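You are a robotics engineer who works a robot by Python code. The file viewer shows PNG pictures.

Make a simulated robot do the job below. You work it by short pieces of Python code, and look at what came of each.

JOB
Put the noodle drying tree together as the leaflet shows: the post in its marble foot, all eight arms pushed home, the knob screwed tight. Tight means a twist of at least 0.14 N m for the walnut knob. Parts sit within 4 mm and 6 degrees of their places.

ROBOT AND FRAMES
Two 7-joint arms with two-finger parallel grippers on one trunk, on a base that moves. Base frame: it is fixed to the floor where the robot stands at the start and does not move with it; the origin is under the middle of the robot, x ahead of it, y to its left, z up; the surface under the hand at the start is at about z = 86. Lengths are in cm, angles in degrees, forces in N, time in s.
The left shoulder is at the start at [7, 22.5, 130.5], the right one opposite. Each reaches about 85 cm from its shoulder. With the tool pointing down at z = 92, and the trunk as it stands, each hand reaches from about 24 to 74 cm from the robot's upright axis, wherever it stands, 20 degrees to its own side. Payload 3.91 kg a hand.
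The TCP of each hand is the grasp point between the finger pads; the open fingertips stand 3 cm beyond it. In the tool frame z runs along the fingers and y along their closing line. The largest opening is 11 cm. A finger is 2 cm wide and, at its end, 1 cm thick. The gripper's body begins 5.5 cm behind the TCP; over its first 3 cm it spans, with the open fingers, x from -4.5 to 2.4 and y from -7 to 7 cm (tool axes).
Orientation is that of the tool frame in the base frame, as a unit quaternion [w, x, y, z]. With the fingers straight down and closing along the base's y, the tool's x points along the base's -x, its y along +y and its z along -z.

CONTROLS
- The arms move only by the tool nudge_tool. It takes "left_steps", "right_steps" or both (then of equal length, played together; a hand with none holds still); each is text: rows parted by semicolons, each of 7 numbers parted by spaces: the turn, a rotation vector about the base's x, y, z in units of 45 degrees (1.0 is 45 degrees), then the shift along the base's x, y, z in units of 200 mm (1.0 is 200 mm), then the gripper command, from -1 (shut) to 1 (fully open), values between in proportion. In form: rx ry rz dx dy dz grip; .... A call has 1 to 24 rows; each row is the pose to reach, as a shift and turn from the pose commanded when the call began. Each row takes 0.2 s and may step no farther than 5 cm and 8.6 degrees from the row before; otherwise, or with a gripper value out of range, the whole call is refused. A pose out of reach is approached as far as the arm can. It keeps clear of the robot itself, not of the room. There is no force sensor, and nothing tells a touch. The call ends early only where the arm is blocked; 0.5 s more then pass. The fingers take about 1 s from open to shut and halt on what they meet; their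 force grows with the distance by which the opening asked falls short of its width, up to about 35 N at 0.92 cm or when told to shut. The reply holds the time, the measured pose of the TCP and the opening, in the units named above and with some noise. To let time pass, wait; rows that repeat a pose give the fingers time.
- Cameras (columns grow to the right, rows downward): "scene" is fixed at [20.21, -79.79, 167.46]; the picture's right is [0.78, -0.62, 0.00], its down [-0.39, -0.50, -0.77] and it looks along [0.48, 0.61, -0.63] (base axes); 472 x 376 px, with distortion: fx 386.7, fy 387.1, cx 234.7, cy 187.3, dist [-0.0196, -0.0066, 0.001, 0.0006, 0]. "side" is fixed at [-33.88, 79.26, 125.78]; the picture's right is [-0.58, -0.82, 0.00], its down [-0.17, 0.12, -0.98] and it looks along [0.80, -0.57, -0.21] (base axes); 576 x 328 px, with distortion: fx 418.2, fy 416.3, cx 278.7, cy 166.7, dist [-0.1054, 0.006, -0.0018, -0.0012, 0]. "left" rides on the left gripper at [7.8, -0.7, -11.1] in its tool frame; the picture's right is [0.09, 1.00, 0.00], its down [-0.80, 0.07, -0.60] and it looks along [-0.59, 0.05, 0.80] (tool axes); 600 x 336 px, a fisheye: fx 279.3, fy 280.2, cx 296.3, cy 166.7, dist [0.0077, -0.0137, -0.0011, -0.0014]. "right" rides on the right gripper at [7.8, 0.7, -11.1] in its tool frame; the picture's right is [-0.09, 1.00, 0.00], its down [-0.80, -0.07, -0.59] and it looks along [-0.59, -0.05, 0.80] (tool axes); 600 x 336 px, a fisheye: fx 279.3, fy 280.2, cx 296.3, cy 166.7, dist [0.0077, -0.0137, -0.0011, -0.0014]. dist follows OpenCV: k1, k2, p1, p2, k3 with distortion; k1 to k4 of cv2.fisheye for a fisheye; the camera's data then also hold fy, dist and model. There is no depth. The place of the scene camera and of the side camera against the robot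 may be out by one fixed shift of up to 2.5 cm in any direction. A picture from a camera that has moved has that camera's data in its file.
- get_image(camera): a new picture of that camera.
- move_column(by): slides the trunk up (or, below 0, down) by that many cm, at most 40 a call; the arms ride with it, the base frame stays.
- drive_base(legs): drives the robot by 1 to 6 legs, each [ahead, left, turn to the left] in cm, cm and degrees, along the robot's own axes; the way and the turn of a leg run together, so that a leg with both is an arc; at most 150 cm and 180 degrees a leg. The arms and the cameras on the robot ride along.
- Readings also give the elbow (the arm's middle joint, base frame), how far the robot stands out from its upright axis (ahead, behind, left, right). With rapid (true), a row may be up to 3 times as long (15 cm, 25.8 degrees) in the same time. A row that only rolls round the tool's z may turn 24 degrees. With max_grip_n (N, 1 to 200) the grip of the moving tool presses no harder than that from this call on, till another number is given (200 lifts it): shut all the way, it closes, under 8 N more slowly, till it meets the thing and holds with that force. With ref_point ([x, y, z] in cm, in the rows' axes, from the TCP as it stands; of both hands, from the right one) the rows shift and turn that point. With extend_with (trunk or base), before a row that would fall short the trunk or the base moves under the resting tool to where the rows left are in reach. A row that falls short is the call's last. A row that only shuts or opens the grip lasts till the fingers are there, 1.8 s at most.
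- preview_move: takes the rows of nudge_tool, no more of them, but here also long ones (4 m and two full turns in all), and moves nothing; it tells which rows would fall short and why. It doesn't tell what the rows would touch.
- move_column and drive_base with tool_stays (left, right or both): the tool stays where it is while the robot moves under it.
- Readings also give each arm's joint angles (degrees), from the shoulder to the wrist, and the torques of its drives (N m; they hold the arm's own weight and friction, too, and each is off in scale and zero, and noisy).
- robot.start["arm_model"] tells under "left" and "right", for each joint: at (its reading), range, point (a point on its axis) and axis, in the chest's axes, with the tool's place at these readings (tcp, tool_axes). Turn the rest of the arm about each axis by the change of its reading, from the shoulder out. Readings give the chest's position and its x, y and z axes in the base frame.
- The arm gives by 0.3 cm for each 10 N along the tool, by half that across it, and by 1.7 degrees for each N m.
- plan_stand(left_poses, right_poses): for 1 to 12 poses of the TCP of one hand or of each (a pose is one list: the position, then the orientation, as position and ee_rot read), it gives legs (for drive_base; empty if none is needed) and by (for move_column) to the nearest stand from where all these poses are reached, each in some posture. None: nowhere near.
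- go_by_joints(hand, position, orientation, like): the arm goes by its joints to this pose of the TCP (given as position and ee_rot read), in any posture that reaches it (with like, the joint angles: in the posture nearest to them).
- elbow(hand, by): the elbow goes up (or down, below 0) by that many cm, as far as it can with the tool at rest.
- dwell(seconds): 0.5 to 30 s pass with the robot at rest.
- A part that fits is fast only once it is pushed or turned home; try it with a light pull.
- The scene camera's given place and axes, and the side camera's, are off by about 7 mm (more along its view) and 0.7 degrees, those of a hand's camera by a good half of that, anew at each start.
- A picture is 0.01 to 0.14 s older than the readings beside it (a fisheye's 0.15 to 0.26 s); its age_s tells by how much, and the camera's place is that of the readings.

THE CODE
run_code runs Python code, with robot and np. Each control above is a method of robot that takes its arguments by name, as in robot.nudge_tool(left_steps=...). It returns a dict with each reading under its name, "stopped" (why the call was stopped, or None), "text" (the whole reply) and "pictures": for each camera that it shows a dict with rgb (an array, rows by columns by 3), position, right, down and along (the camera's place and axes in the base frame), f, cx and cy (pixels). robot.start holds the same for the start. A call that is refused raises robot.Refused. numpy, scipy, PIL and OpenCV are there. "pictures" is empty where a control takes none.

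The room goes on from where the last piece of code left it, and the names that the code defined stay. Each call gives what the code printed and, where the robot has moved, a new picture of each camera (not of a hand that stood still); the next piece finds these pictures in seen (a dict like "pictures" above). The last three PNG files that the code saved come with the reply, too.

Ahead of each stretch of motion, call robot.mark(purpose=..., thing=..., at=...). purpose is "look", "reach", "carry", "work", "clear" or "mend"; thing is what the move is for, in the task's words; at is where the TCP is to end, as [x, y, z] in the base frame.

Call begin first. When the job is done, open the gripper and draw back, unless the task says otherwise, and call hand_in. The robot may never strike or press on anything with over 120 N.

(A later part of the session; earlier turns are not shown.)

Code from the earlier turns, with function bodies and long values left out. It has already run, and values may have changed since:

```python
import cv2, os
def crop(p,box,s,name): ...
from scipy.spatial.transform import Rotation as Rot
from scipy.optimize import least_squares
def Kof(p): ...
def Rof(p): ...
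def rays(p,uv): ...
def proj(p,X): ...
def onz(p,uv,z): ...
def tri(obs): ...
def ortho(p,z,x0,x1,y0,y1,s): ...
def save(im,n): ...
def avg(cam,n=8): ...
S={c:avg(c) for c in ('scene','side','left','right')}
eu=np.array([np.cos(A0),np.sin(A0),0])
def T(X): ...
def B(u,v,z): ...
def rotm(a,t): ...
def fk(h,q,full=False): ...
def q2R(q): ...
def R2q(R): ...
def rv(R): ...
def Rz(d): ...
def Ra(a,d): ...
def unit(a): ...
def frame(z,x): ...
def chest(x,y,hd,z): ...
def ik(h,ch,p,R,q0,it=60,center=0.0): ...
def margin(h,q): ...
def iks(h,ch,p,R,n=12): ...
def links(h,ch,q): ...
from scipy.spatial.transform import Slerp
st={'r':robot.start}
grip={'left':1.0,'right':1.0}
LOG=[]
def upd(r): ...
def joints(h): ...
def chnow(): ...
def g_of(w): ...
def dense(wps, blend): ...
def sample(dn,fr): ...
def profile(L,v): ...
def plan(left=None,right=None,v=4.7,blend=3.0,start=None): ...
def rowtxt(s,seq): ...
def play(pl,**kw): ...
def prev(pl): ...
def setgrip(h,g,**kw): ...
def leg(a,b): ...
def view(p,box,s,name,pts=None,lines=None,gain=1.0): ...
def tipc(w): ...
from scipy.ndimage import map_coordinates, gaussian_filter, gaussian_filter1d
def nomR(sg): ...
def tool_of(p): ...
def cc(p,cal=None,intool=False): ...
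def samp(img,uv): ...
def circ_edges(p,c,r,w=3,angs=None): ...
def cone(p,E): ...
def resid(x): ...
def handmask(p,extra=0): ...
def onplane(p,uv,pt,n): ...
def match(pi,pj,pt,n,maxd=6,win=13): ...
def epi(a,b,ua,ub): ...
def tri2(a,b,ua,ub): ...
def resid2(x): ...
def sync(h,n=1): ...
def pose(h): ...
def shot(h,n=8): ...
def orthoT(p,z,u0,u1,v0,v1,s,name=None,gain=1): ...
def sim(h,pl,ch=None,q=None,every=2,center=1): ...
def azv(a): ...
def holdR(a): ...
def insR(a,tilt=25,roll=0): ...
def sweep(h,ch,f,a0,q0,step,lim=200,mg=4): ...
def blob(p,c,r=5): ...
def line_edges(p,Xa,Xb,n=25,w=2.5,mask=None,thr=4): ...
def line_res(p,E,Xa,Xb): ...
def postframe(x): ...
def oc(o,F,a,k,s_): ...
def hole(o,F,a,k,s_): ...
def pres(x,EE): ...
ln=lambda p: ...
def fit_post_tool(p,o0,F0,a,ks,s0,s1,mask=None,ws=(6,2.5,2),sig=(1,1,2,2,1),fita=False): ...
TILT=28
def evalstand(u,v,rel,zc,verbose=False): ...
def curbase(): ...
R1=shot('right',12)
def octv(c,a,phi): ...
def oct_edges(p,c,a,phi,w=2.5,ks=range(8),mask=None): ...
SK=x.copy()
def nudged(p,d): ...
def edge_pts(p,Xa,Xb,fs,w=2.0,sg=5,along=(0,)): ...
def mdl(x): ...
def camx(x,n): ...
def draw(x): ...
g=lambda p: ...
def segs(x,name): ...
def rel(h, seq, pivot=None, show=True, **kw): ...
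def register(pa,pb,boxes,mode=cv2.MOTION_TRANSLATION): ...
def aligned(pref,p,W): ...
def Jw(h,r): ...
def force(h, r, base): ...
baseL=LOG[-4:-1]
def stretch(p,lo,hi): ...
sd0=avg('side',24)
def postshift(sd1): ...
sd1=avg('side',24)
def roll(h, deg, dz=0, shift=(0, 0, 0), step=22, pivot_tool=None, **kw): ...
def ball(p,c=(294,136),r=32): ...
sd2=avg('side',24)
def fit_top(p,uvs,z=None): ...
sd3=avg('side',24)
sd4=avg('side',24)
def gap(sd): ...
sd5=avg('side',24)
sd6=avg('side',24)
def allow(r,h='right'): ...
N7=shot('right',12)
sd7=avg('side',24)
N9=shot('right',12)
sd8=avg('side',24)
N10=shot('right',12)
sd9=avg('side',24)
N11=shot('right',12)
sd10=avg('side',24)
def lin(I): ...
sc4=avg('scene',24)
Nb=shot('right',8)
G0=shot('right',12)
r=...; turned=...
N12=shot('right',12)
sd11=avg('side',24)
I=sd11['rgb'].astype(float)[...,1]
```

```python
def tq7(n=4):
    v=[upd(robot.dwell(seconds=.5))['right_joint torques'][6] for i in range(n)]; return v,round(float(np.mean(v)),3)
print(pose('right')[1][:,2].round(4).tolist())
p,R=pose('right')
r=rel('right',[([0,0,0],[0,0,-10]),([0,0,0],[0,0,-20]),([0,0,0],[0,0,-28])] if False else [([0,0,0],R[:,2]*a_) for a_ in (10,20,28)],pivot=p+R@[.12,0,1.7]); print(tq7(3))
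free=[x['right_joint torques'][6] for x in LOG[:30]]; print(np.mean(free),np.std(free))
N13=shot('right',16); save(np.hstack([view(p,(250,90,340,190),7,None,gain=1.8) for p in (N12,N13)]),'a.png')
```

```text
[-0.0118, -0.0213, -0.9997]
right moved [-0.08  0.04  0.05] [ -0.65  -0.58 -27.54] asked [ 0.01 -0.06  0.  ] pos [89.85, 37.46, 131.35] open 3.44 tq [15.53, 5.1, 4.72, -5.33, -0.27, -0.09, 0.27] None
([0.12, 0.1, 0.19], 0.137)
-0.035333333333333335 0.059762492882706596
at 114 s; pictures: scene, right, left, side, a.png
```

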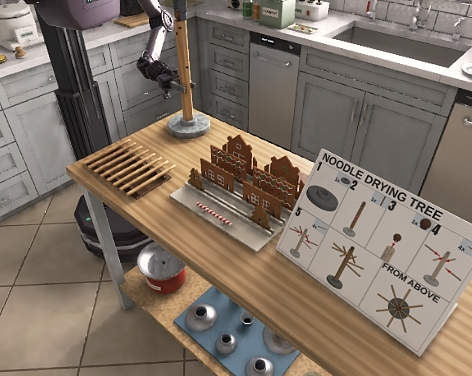

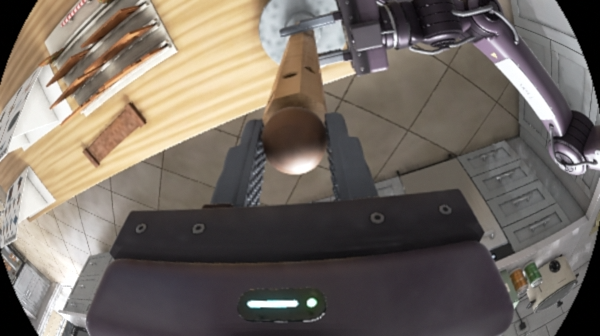

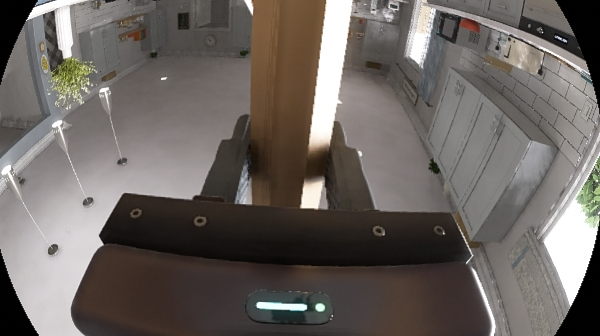

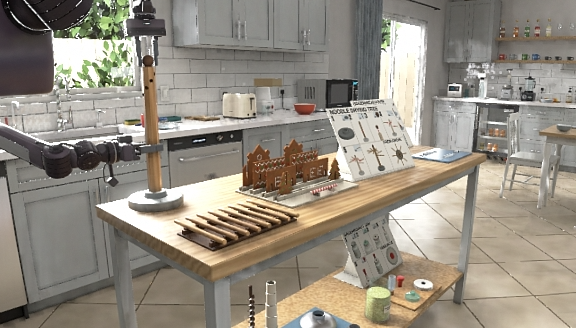

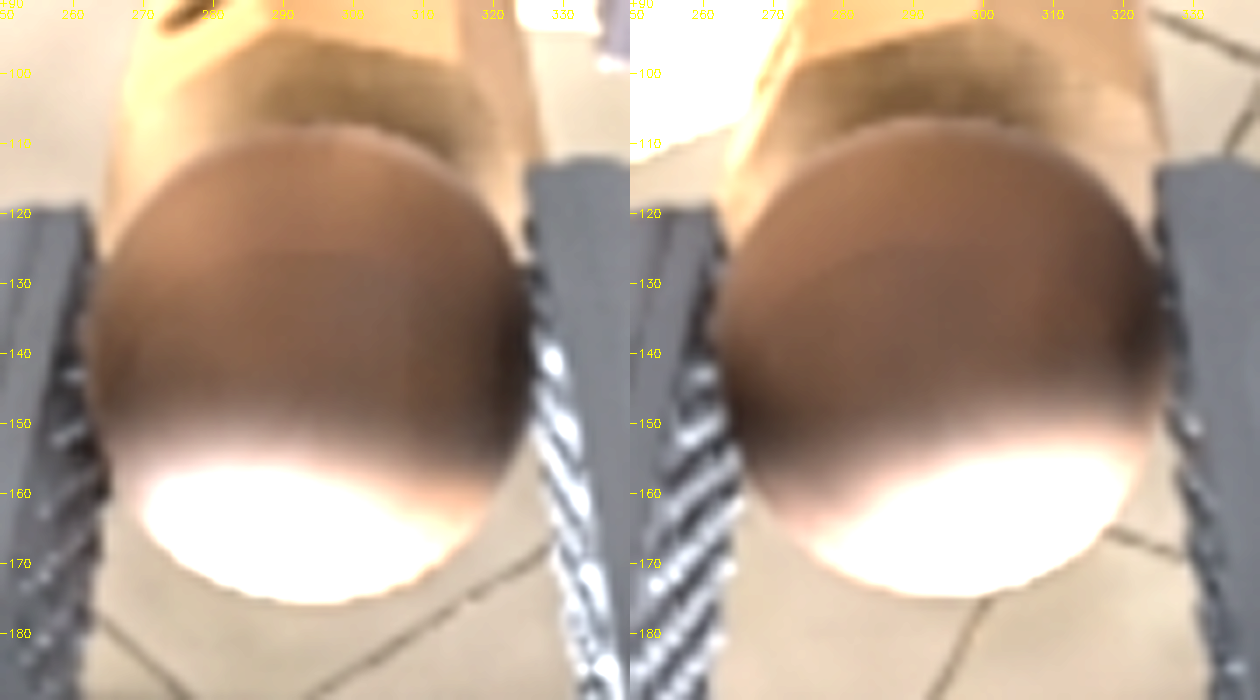

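```python
print(joints('right'),allow(st['r']))
p,R=pose('right')
r=rel('right',[([0,0,0],[0,0,0],-1)]+[([0,0,0],R[:,2]*a_) for a_ in (8,18,28,35)],pivot=p+R@[.12,0,1.7],max_grip_n=200); print(tq7(3),joints('right'))
N14=shot('right',16); save(np.hstack([view(p,(250,90,340,190),7,None,gain=1.8) for p in (N13,N14)]),'a.png')
```

```text
[ 134.7    4.1 -119.2   84.3  -71.7   45.3  107.4] []
right moved [-0.14 -0.22  0.21] [ -0.45  -1.06 -35.19] asked [-0.03 -0.07  0.  ] pos [89.77, 37.37, 131.5] open 3.38 tq [16.1, 5.51, 4.86, -6.08, -0.16, -0.05, 0.17] None
([0.06, 0.01, 0.0], 0.023) [ 134.8    4.3 -119.    84.1  -72.1   45.4  142.2]
at 116 s; pictures: scene, right, side, a.png
```

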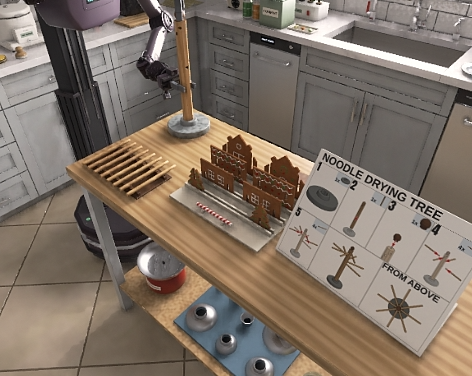

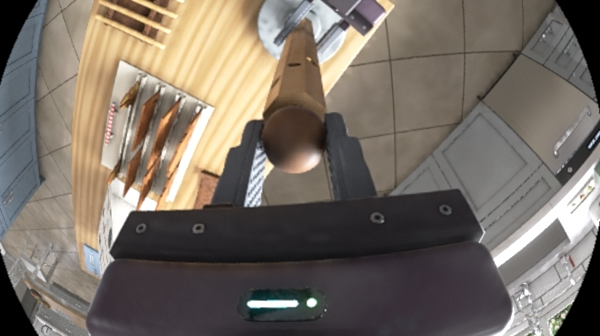

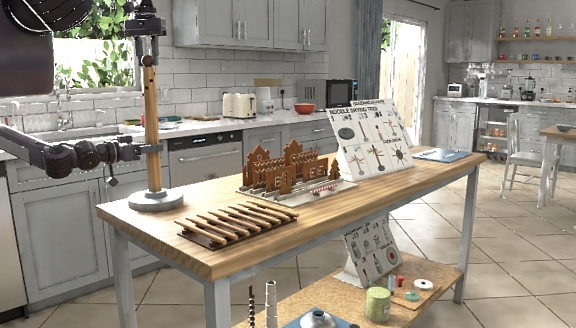

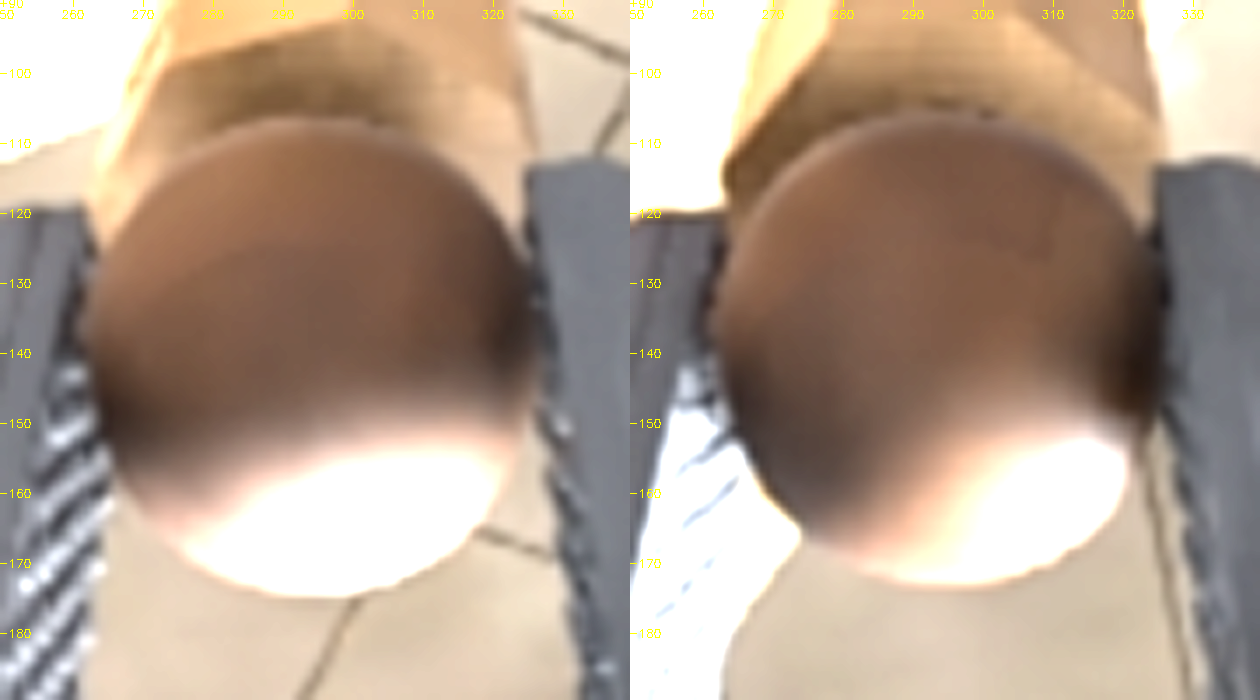

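```python
def unwrap(p,c=(294,140)):
    uv,ha,e,C=ball(p,c); q=cc(p,None,True); C=q['position']+rays(q,uv)[0]*1.75/np.sin(.117)
    az,el=np.meshgrid(np.radians(np.arange(-110,110,.5)),np.radians(np.arange(-10,88,.5)))
    X=C+1.75*np.stack([np.cos(el)*np.cos(az),np.cos(el)*np.sin(az),-np.sin(el)],-1).reshape(-1,3); U=proj(q,X)
    I=np.log(p['rgb'].astype(float).mean(2)+5) if 'f32' not in p else np.log(p['f32'].mean(2)+5)
    J=map_coordinates(I,[U[:,1],U[:,0]],order=3).reshape(az.shape); J=gaussian_filter(J,2)-gaussian_filter(J,9)
    return np.clip(128+J*2600,0,255).astype(np.uint8)
N14['f32']=np.mean([robot.get_image(camera='right')['pictures']['right']['rgb'].astype(float) for i in range(60)],0)
ims=[unwrap(p) for p in (N9,N10,N11,G0,N12,N13,N14,N7)]
save(cv2.resize(np.vstack([np.hstack(ims[i:i+2]) for i in (0,2,4,6)]),None,fx=1.4,fy=1.4),'a.png')
for x_ in LOG[-14:]: print(x_['t'],x_['right_joint torques'],x_['right_joint angles'][6],x_['right_opening'],x_['left_joint torques'])
```

```text
100.5 [16.71, 4.43, 4.93, -5.2, -0.01, 0.0, 0.04] 158.3 5.0 [5.28, 0.47, 2.96, 3.07, -0.02, -0.73, -0.17]
104.0 [14.73, 6.04, 2.23, -7.17, 0.09, -0.03, -0.02] -143.6 5.0 [4.8, 0.21, 3.68, 3.25, 0.09, -0.95, -0.22]
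106.4 [13.81, 5.68, 2.38, -7.03, 0.0, -0.03, 0.04] -143.7 3.44 [5.2, 0.13, 3.34, 3.17, -0.01, -0.84, -0.17]
108.0 [15.21, 4.55, 4.15, -6.62, -0.01, -0.46, 0.02] -76.6 3.44 [4.57, 0.4, 3.06, 3.37, 0.11, -0.69, -0.06]
109.5 [15.6, 3.88, 5.28, -6.26, -0.02, -0.11, 0.05] -0.3 3.44 [5.07, -0.05, 3.36, 3.12, 0.02, -0.95, -0.16]
111.2 [14.7, 5.3, 4.45, -5.35, -0.14, -0.15, 0.16] 79.8 3.43 [4.27, -0.53, 3.18, 2.81, 0.16, -0.76, -0.08]
112.1 [15.53, 5.1, 4.72, -5.33, -0.27, -0.09, 0.27] 107.3 3.44 [4.96, -0.21, 3.55, 2.65, 0.24, -0.92, -0.11]
112.6 [15.76, 5.12, 4.49, -6.18, -0.13, -0.05, 0.12] 107.2 3.43 [5.06, -0.03, 3.65, 2.89, 0.19, -0.93, -0.07]
113.1 [16.31, 4.3, 4.41, -6.16, -0.22, 0.05, 0.1] 107.3 3.43 [5.02, -0.01, 3.77, 2.92, 0.24, -0.89, -0.08]
113.6 [16.02, 4.17, 4.52, -5.49, -0.15, 0.02, 0.19] 107.4 3.43 [4.65, -0.3, 3.78, 2.98, 0.34, -1.03, -0.06]
114.9 [16.1, 5.51, 4.86, -6.08, -0.16, -0.05, 0.17] 142.1 3.38 [4.67, 0.05, 3.66, 2.51, 0.36, -0.97, -0.11]
115.4 [16.89, 4.25, 4.87, -6.52, -0.16, -0.02, 0.06] 142.1 3.38 [4.32, -0.14, 3.52, 2.83, 0.42, -1.07, -0.16]
115.9 [16.61, 4.5, 4.89, -6.65, -0.17, 0.08, 0.01] 142.1 3.36 [4.76, -0.32, 4.08, 2.47, 0.49, -1.03, -0.1]
116.4 [16.63, 4.53, 4.68, -6.91, -0.14, 0.02, 0.0] 142.2 3.36 [4.66, -0.3, 4.04, 2.56, 0.38, -0.96, -0.09]
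at 116 s; pictures: a.png
```

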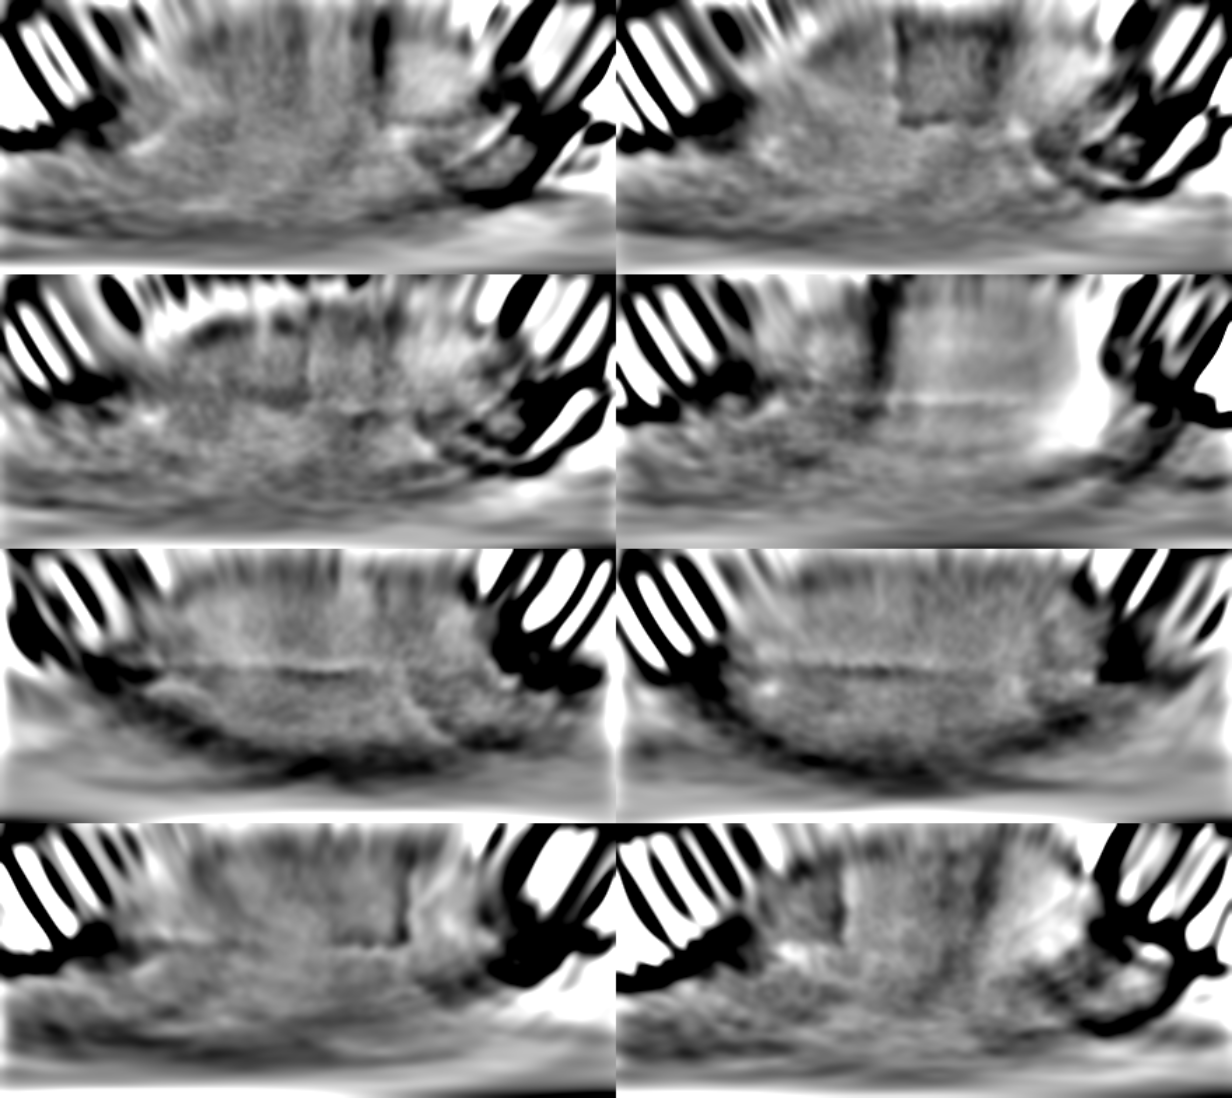

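```python
robot.mark(purpose='work',thing='post into marble foot',at=[89.8,37.4,131.2])
sdA=avg('side',24); bR=LOG[-3:]
def rows(seq,g): return '; '.join(' '.join('%.5f'%v for v in np.r_[0,0,0,np.array(d)/20.,g]) for d in seq)
r=upd(robot.nudge_tool(left_steps=rows([(0,0,-.35),(0,0,-.7),(0,0,-.7)],-1),right_steps=rows([(0,0,-.6),(0,0,-1.2),(0,0,-1.2)],-1)))
print(force('left',r,baseL),force('right',r,bR),r['left_position'],r['right_position'],r['stopped'])
sdB=avg('side',24); print(register(sdA,sdB,[(140,69,160,108)])[:,2]*.31, register(sd0,sdB,[(140,69,160,108)])[:,2]*.31)
save(np.hstack([view(s_,(130,45,170,100),12,None) for s_ in (sdA,sdB)]),'a.png')
```

```text
[  0.45  -2.27 -26.84  -0.56  -0.1    0.57] [  0.72   0.22 -20.85   0.01  -0.1    0.21] [89.65, 38.38, 104.11] [89.86, 37.46, 131.08] None
[-0.06  0.02] [0.01 0.  ]
at 117 s; pictures: scene, right, left, side, a.png
```

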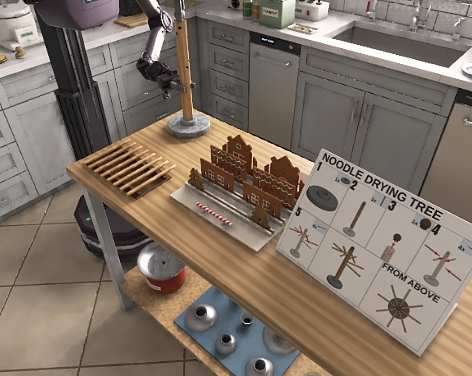

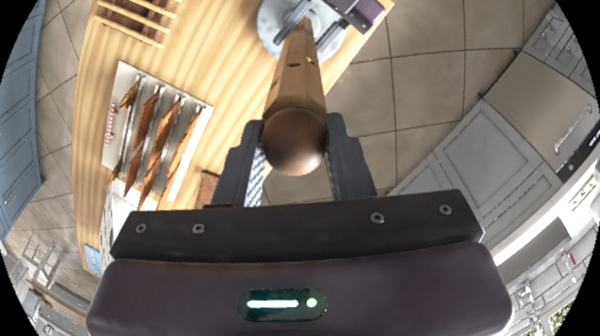

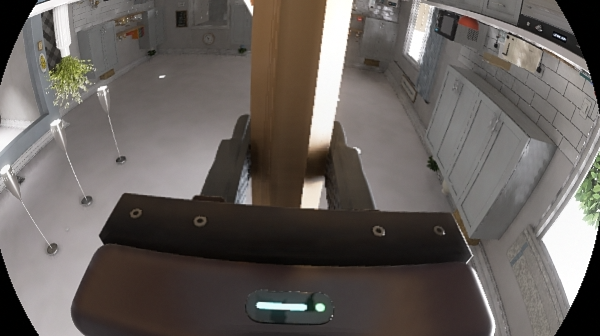

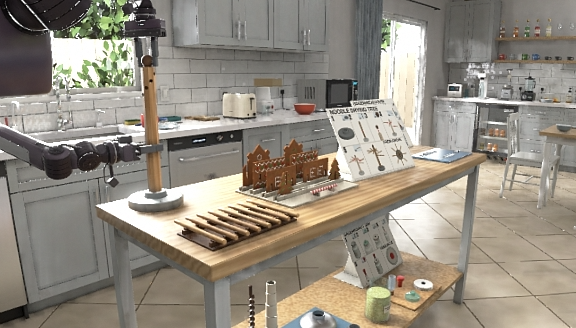

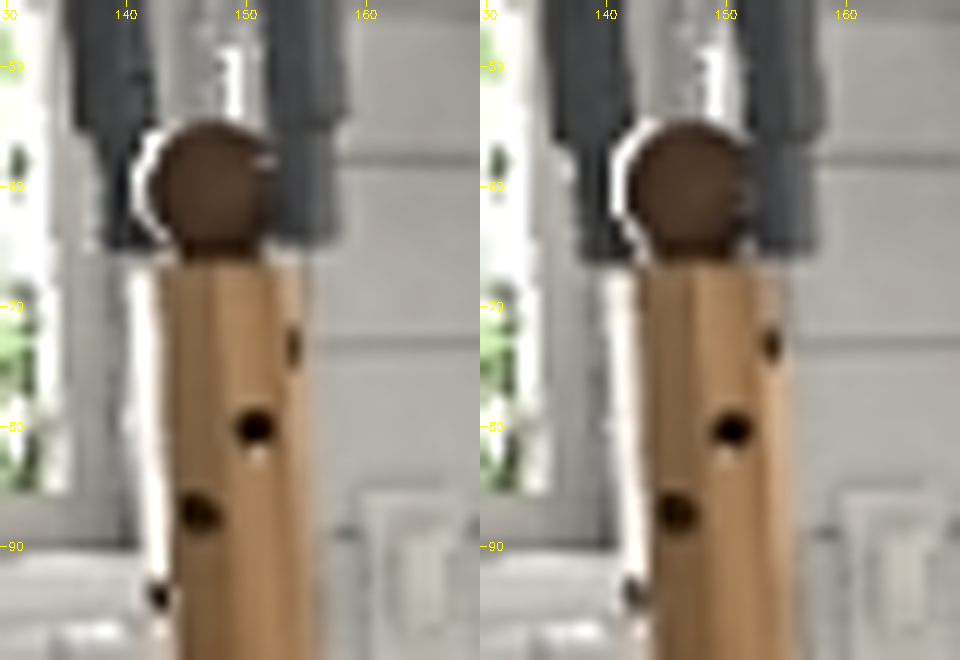

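```python
robot.mark(purpose='clear',thing='walnut knob',at=[89.8,37.4,137])
r=upd(robot.nudge_tool(left_steps=rows([(0,0,.45),(0,0,.8)],-1),right_steps=rows([(0,0,.5),(0,0,.9)],-1)))
print(force('left',r,baseL)); baseH=[r]
setgrip('right',g_of(5.0))
GZ=2.1; GT=np.array([0,0,GZ]); dT=np.array([-np.cos(np.radians(TILT)),0,np.sin(np.radians(TILT))])
Rk0=insR(190.5,TILT); armv=[-6.55-3.57*i for i in range(8)]
def pickpose(i): return B(14.6,armv[i],88.25)-Rk0@GT
p,R=pose('right'); pk=pickpose(0)
robot.mark(purpose='reach',thing='arm 1',at=pk.round(1).tolist())
Rm1=Slerp([0,1],Rot.from_matrix([R,Rk0]))([.3,.65]).as_matrix()
pl=plan(right=[(p+[0,0,5.5],R,g_of(5)),(B(35,-11,136),Rm1[0],g_of(4)),(B(18,-7,116),Rm1[1],g_of(3)),(pk-Rk0[:,2]*5.5,Rk0,g_of(2.7))],blend=2.5); prev(pl); sim('right',pl,every=3); r=play(pl)
P1=shot('right',12); view(P1,(190,0,410,215),5,'a.png');
```

```text
[ 1.31  4.29 -9.13 -0.08 -0.18  0.36]
right opening 4.97 None
16 rows; every row is in reach
0 e0.00 [ 136    3 -119   81  -74   48  139] elb [ 21.   0. 161.] wr [ 47. -14. 152.] tcp [ 47. -14. 133.]
3 e0.00 [ 145   31 -116  108  -72   41  129] elb [  5.   2. 161.] wr [ 34. -10. 155.] tcp [ 36. -11. 136.]
6 e0.00 [ 139   58 -119  129  -72   25  115] elb [ -6.   3. 152.] wr [ 23.  -8. 145.] tcp [ 27.  -9. 127.]
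9 e0.00 [ 125   87 -121  135  -73    8   83] elb [-13.  10. 141.] wr [ 13.  -6. 135.] tcp [ 19.  -7. 117.]
12 e0.00 [ 100   94 -125  123  -52    3   48] elb [-14.  14. 139.] wr [  6.  -6. 122.] tcp [ 14.  -7. 104.]
15 e0.00 [  79   86 -124  108  -32   11   31] elb [-13.  10. 138.] wr [  2.  -7. 112.] tcp [11. -7. 95.]
right T [11.03 -6.7  94.83] err [ 0.03 -0.15 -0.13] [ 0.03 -0.2  -0.35] open 2.68 q [  92.5   86.6 -138.4  109.   -30.8   10.6   31.5] elb [-13.25  10.26 138.52]
at 125 s; pictures: scene, right, left, side, a.png
```

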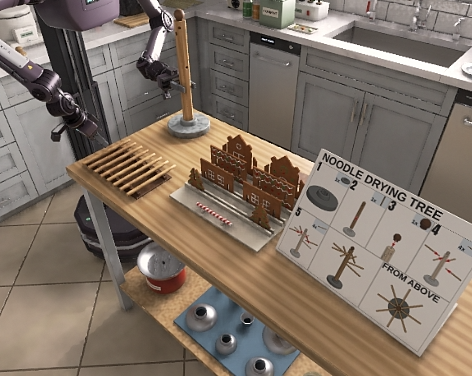

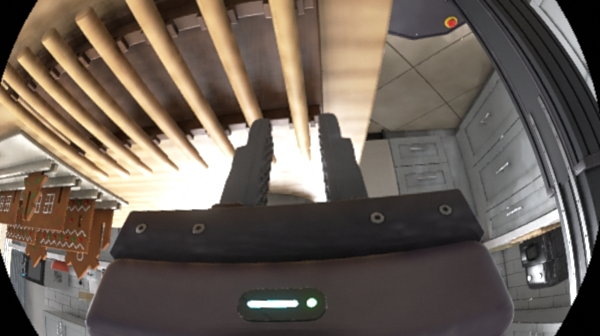

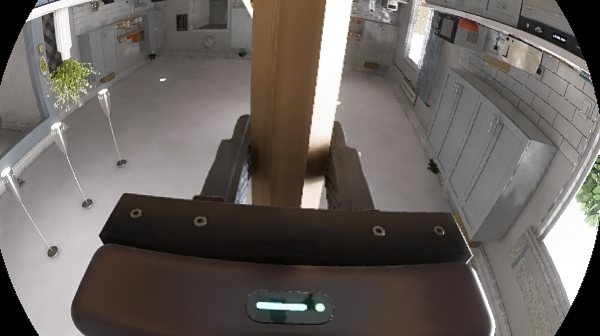

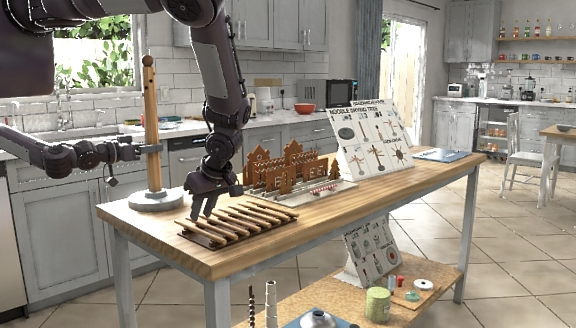

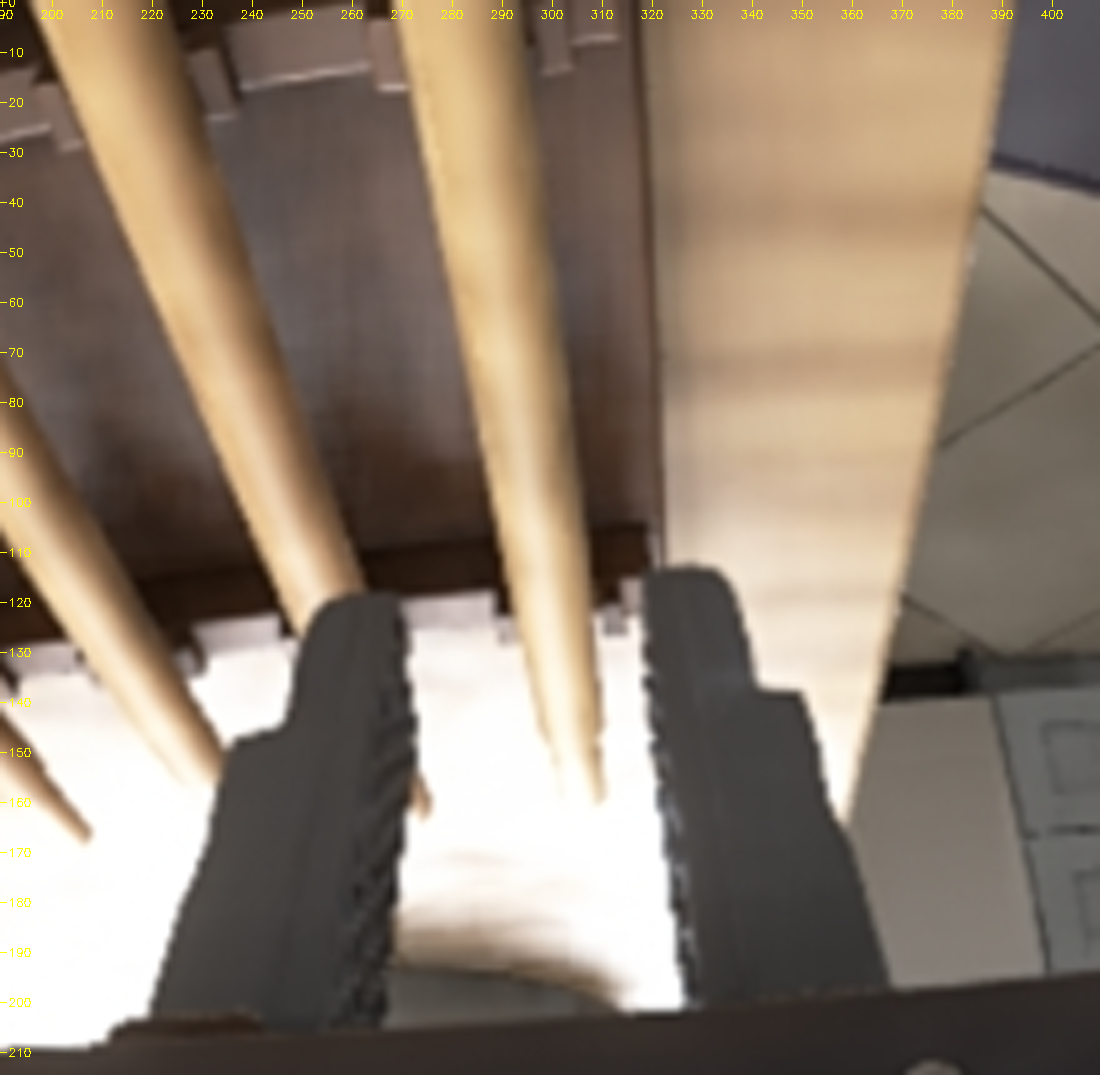

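```python
def cyl_edges(q,o,d,rad,ss,w=2.5,mask=None,thr=6):
    out=[]; t=np.arange(-w,w+.01,.1); n=unit(np.cross(d,o-q['position'])); Hh,Ww=q['rgb'].shape[:2]
    for s_ in ss:
        for sg in (-1,1):
            X=o+d*s_+n*sg*rad; uv=proj(q,[X,X+d*.05]); dd=unit(uv[1]-uv[0]); nr=np.array([-dd[1],dd[0]])
            if not(4<uv[0,0]<Ww-5 and 3<uv[0,1]<Hh-5) or (mask is not None and not mask[int(uv[0,1]),int(uv[0,0])]): continue
            pr=np.mean([samp(q['rgb'],uv[0]+k*dd+t[:,None]*nr) for k in (-1,0,1)],0)
            g_=np.linalg.norm(gaussian_filter1d(pr,6,axis=0,order=1,mode='nearest'),axis=1)*10; i=g_.argmax()
            if 3<i<len(t)-4 and g_[i]>thr: out.append(np.r_[uv[0]+t[i]*nr,sg,s_])
    return np.array(out).reshape(-1,4)
def cyl_res(q,E,o,d,rad):
    if len(E)==0: return np.zeros(0)
    w_=o-q['position']; n=unit(np.cross(d,w_)); R_=rays(q,E[:,:2]); rng_=np.linalg.norm(w_+E[:,3:4]*d,axis=1)
    return (R_@n-E[:,2]*rad/rng_)*q['f']
vws=[S['left'],S['right'],R1,P1,N7]; mks=[handmask(p) for p in vws]
def armline(x,i): return B(10,x[i],x[16]),Rz(x[8+i])@eu
x=np.r_[armv,np.zeros(8),88.25,.62,np.zeros(15)]
for it,w in enumerate((3.5,2.5,1.8)):
    EE=[[cyl_edges(nudged(cc(p),x[18+3*j:21+3*j]),*armline(x,i),x[17],np.arange(-2,6,.7),w=w if p is P1 else min(w,2.5),mask=mks[j]) for i in range(8)] for j,p in enumerate(vws)]
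    cs=[cc(p) for p in vws]
    f=lambda x:np.concatenate([cyl_res(nudged(cs[j],x[18+3*j:21+3*j]),EE[j][i],*armline(x,i),x[17])/.7 for j in range(5) for i in range(8)]+[x[18:]/.06,x[8:16]/1.])
    rr=least_squares(f,x,loss='soft_l1'); x=rr.x
print(x[:8],x[8:16],x[16:18],x[18:].reshape(-1,3),np.median(np.abs(rr.fun))*.7); XA=x.copy()
q=nudged(cs[3],x[27:30])
view(P1,(40,0,340,200),4,'a.png',lines=[proj(q,[armline(x,i)[0]+armline(x,i)[1]*t for t in np.linspace(-6.6,13.6,12)]) for i in range(8)]);
orthoT(nudged(cs[2],x[24:27]),x[16],0,28,-35,-3,32,'b.png');
```

```text
[ -6.58 -10.08 -13.63 -17.35 -20.95 -24.54 -28.03 -31.71] [0.77 0.69 0.35 0.45 0.53 0.3  0.29 0.19] [88.28  0.58] [[-0.   -0.02  0.04]
 [-0.    0.01  0.01]
 [-0.    0.03 -0.03]
 [ 0.11  0.07 -0.04]
 [ 0.01 -0.12  0.02]] 0.2623510473670729
at 125 s; pictures: a.png, b.png
```

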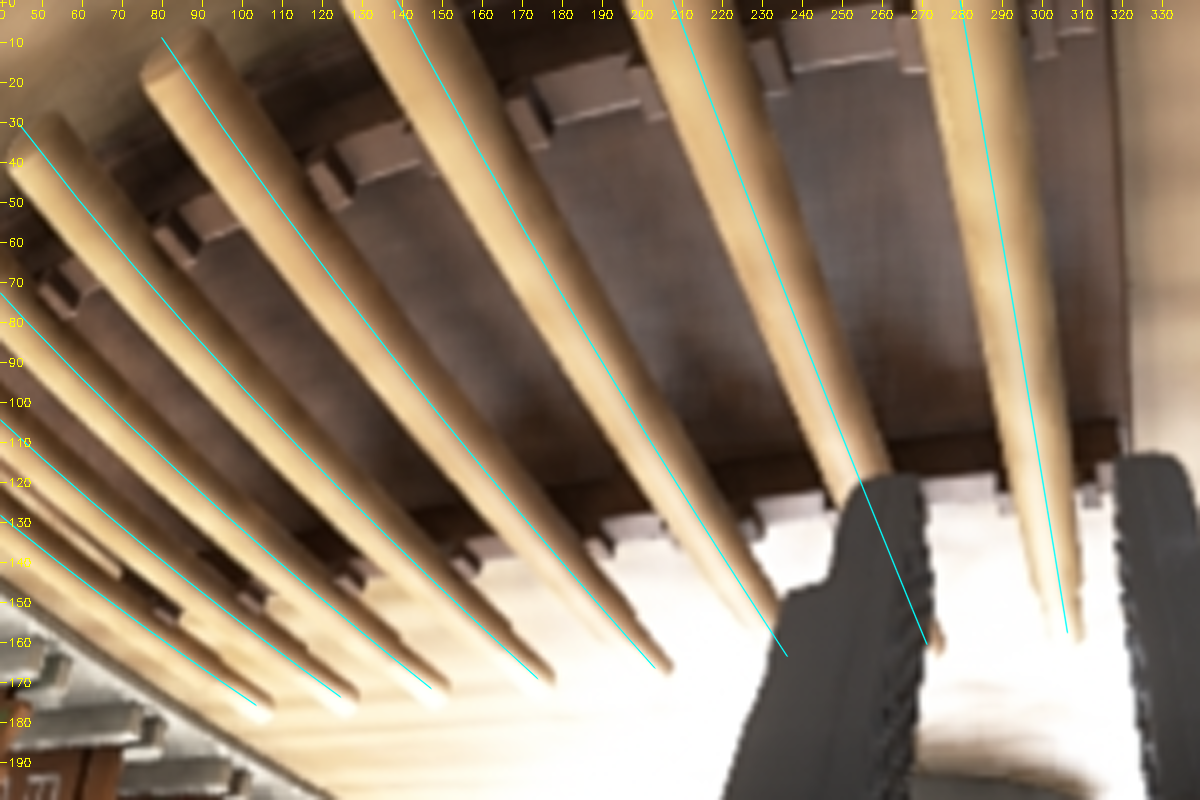

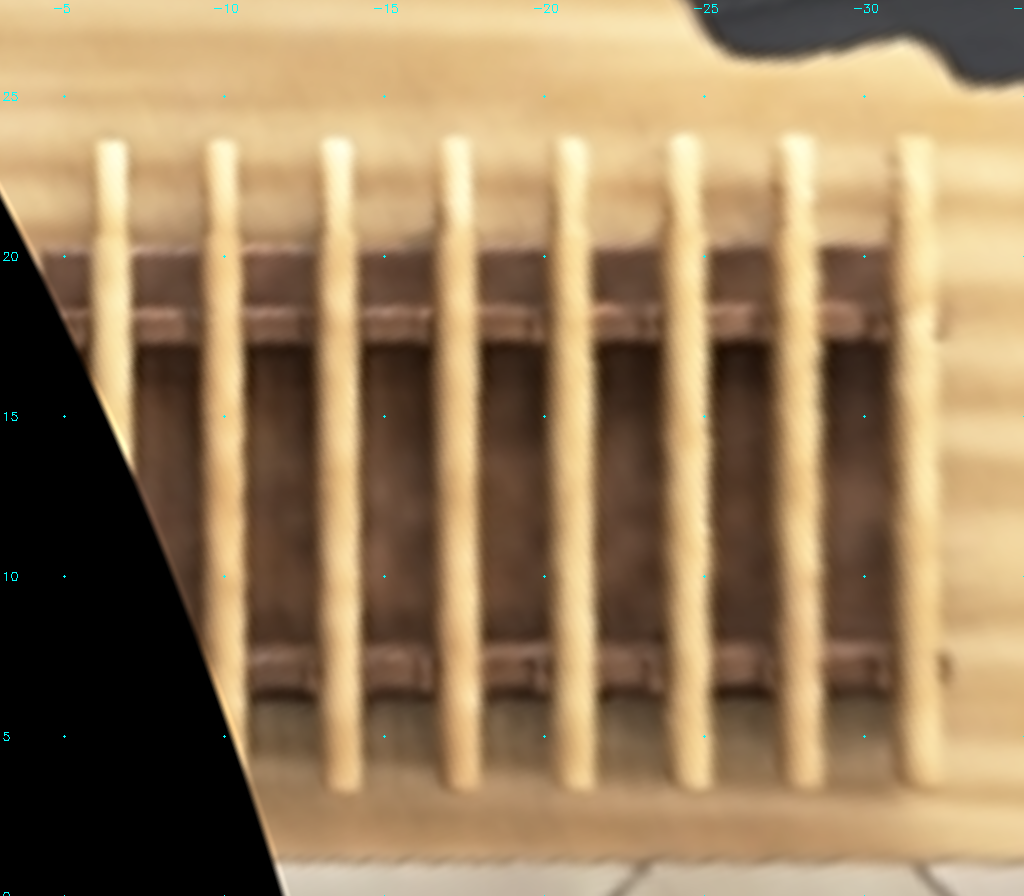

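```python
UG=5.0; TIPU=[13.6,13.62,13.7,13.72,13.72,13.8,13.8,13.8]
def pickpose(i):
    o_,d_=armline(XA,i); R_=insR(190.5+XA[8+i],TILT); return o_+d_*UG-R_@GT,R_
pk,Rk0=pickpose(0); pk=pk-XA[27:30]
r=play(plan(right=[(pk-Rk0[:,2]*2.5,Rk0),(pk,Rk0)],v=3))
P2=shot('right',12)
def fit_arm_tool(p,o0,d0,ss,rad=.58,sig=(.5,.3,2,.3),ws=(5,2.5,2),mask=True):
    q=cc(p,None,True); x=np.zeros(4); ny=unit(np.cross(d0,np.cross([0,1,0],d0))); nu=np.cross(ny,d0); mk=handmask(p) if mask else None
    md=lambda x:(o0+ny*x[0]+nu*x[1],unit(d0+ny*np.radians(x[2])+nu*np.radians(x[3])))
    for w in ws:
        E=cyl_edges(q,*md(x),rad,ss,w=w,mask=mk); rr=least_squares(lambda x:np.r_[cyl_res(q,E,*md(x),rad)/.6,x/sig],x,loss='soft_l1'); x=rr.x
    print('arm fit (side, up, yaw, pitch)',x,len(E),'res %.2f'%(np.median(np.abs(rr.fun))*.6)); return md(x)
nuT=np.cross([0,1,0],dT); print(nuT)
oa,da=fit_arm_tool(P2,GT,dT,np.arange(-7,0,.4))
view(P2,(220,0,380,215),5,'a.png',lines=[proj(cc(P2,None,True),[oa+da*t+[0,sg*.58,0] for t in np.linspace(-8,8.6,12)]) for sg in (-1,1)]);
```

```text
right T [13.77 -6.61 90.17] err [-0.12 -0.06 -0.  ] [ 0.48  0.15 -0.05] open 2.68 q [  77.3   76.1 -131.3  103.8  -21.7    8.9   35.4] elb [-10.8    5.61 136.48]
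[ 0.47 -0.    0.88]
arm fit (side, up, yaw, pitch) [-0.03  1.75 -0.24 -0.04] 36 res 0.10
at 126 s; pictures: scene, right, side, a.png
```

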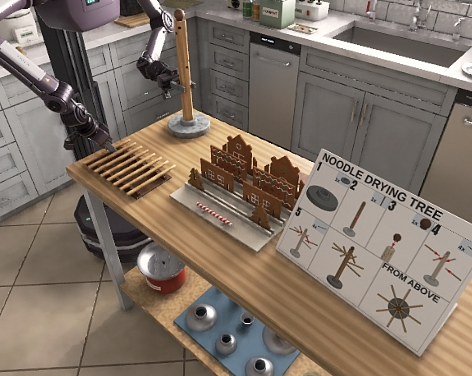

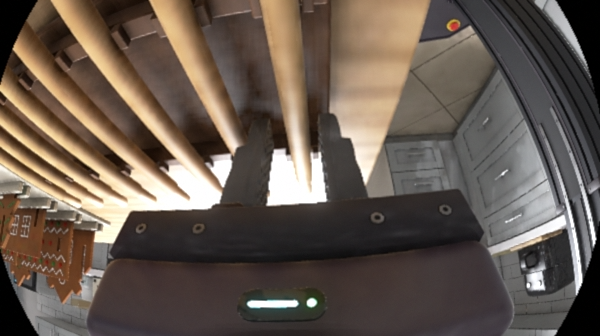

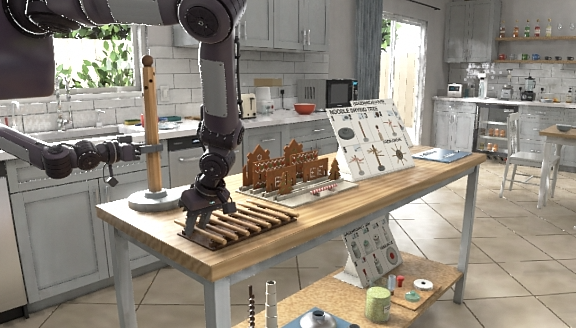

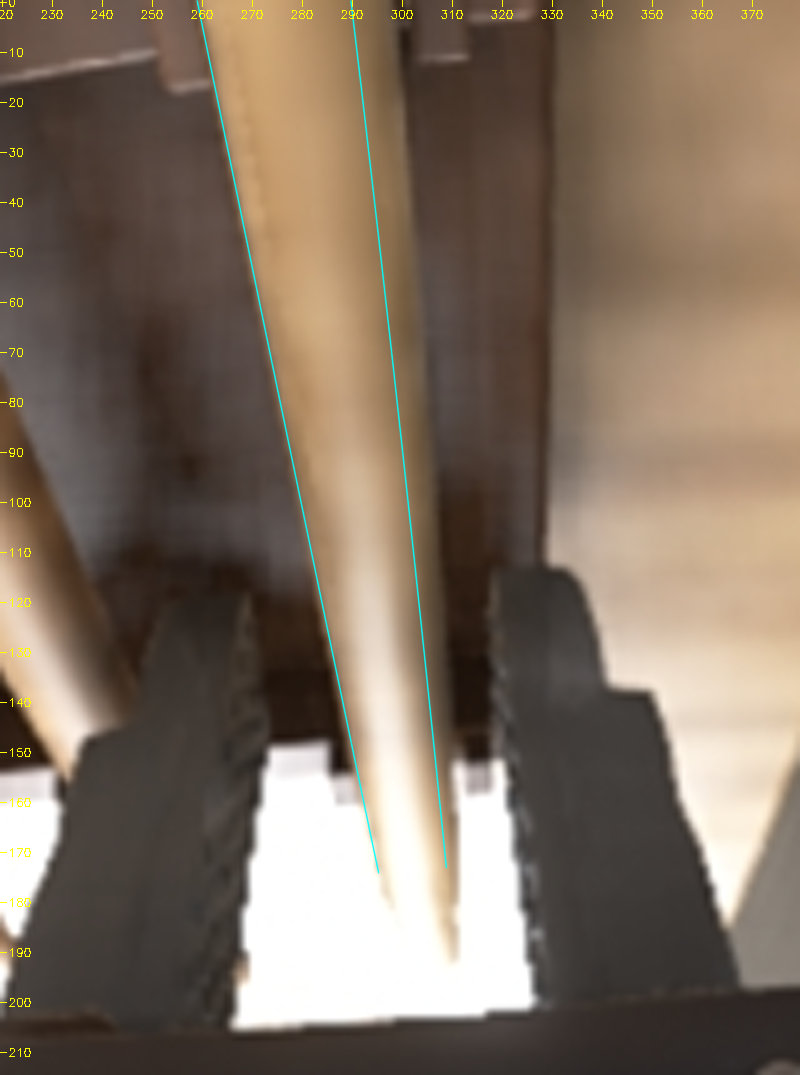

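```python
oa,da=fit_arm_tool(P2,GT+[0,.15,0],dT,np.arange(-7,0,.4),rad=.6,sig=(.3,.05,1,.2),ws=(3,2,2))
d=P2['tR'][:,1]*oa[1]
r=upd(robot.nudge_tool(right_steps='0 0 0 %.5f %.5f 0 -0.6; 0 0 0 %.5f %.5f 0 -1'%(d[0]/20,d[1]/20,d[0]/20,d[1]/20))); grip['right']=-1; print(r['right_opening'])
P3=shot('right',8)
# post model from the left hand and the knob pictures
PC=np.array([89.62,37.42]); hz=lambda k:125.65-2*(7-k); aL=SK[4]+90.   # aL: azimuth of the face with hole 4
def holepos(k,a4): a_=a4+45*(k-4); return np.r_[PC,hz(k)]+azv(a_)*1.9,a_
def inspose(k,a4,gap,up=0,LT=8.65):
    H_,a_=holepos(k,a4); R_=insR(a_,TILT); return H_+azv(a_)*(gap+LT)+[0,0,up]-R_@GT,R_
pi_,Ri=inspose(6,aL,2.5,1.2); p,R=pose('right')
robot.mark(purpose='carry',thing='arm 1',at=inspose(6,aL,-2.9)[0].round(1).tolist())
pl=plan(right=[(p+[0,0,4],R),(pi_+azv(aL+90)*9-[0,0,4],Ri),(pi_,Ri)]); prev(pl); r=play(pl)
P4=shot('right',12)
save(np.hstack([view(p_,(260,100,350,215),7,None) for p_ in (P3,P4)]),'a.png')
```

```text
arm fit (side, up, yaw, pitch) [ 0.08 -0.02 -0.47  0.02] 36 res 0.13
1.11
11 rows; every row is in reach
right T [ 32.71 -12.71 126.81] err [0.05 0.14 0.11] [-0.17 -0.12  0.23] open 1.11 q [109.2  61.9 -90.6 122.  -69.9  19.   88.1] elb [ -6.01  -0.24 145.21]
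at 130 s; pictures: scene, right, side, a.png
```

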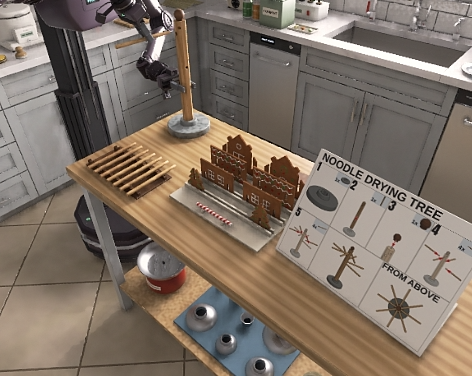

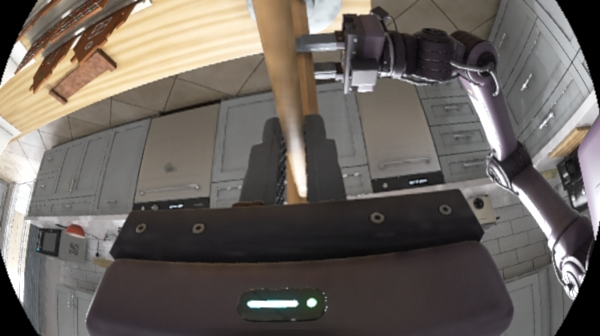

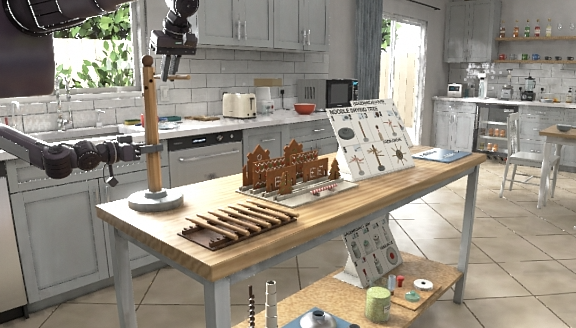

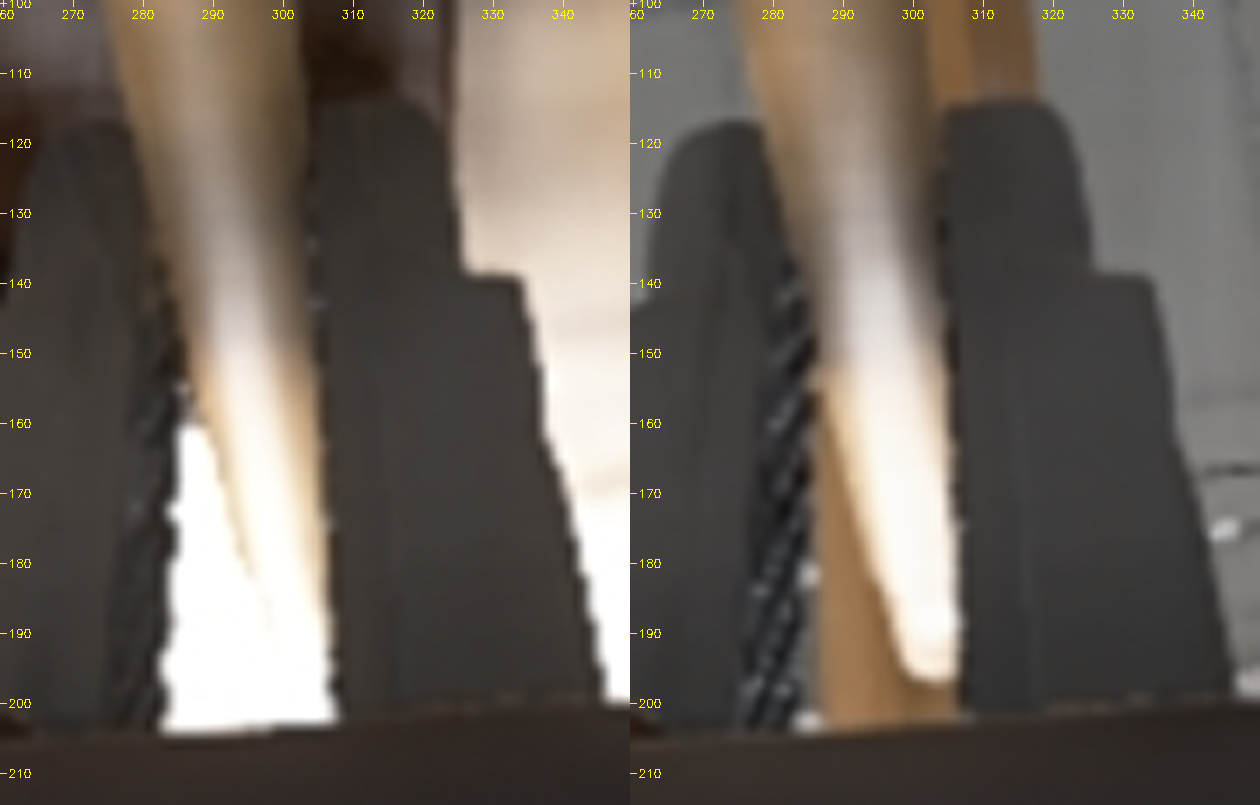

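```python
def tip_in_tool(p,uv,L=8.62,rt=.45):
    # uv: top rim of the tenon's end; returns the centre of the end face in the tool frame
    q=cc(p,None,True); X=onplane(q,[uv],GT+dT*L,dT)[0]; return X+nuT*rt
q=cc(P4,None,True); print(proj(q,GT+dT*8.62-nuT*.45),tip_in_tool(P4,(302.4,197))-(GT+dT*8.62))
pi_,Ri=inspose(6,aL,1.0,.3); pi_=pi_+Ri[:,1]*.85
r=play(plan(right=[(pi_,Ri)],v=1.6))
P5=shot('right',24); H_,a_=holepos(6,aL); print(proj(cc(P5),H_))
view(P5,(270,150,325,210),16,'a.png',pts=proj(cc(P5),H_)); sd=avg('side',24); sc=avg('scene',24)
save(np.hstack([view(sd,(135,55,180,100),14,None),view(sc,(150,10,195,55),14,None)]),'b.png')
```

```text
[[304.27 198.01]] [ 0.05 -0.15  0.09]
right T [ 34.27 -12.43 125.9 ] err [ 0.11 -0.26  0.1 ] [-0.19 -0.02  0.34] open 1.11 q [107.5  59.4 -90.9 122.1 -68.4  16.6  90.1] elb [ -5.03  -1.17 144.96]
[[297.04 192.83]]
at 131 s; pictures: scene, right, left, side, a.png, b.png
```

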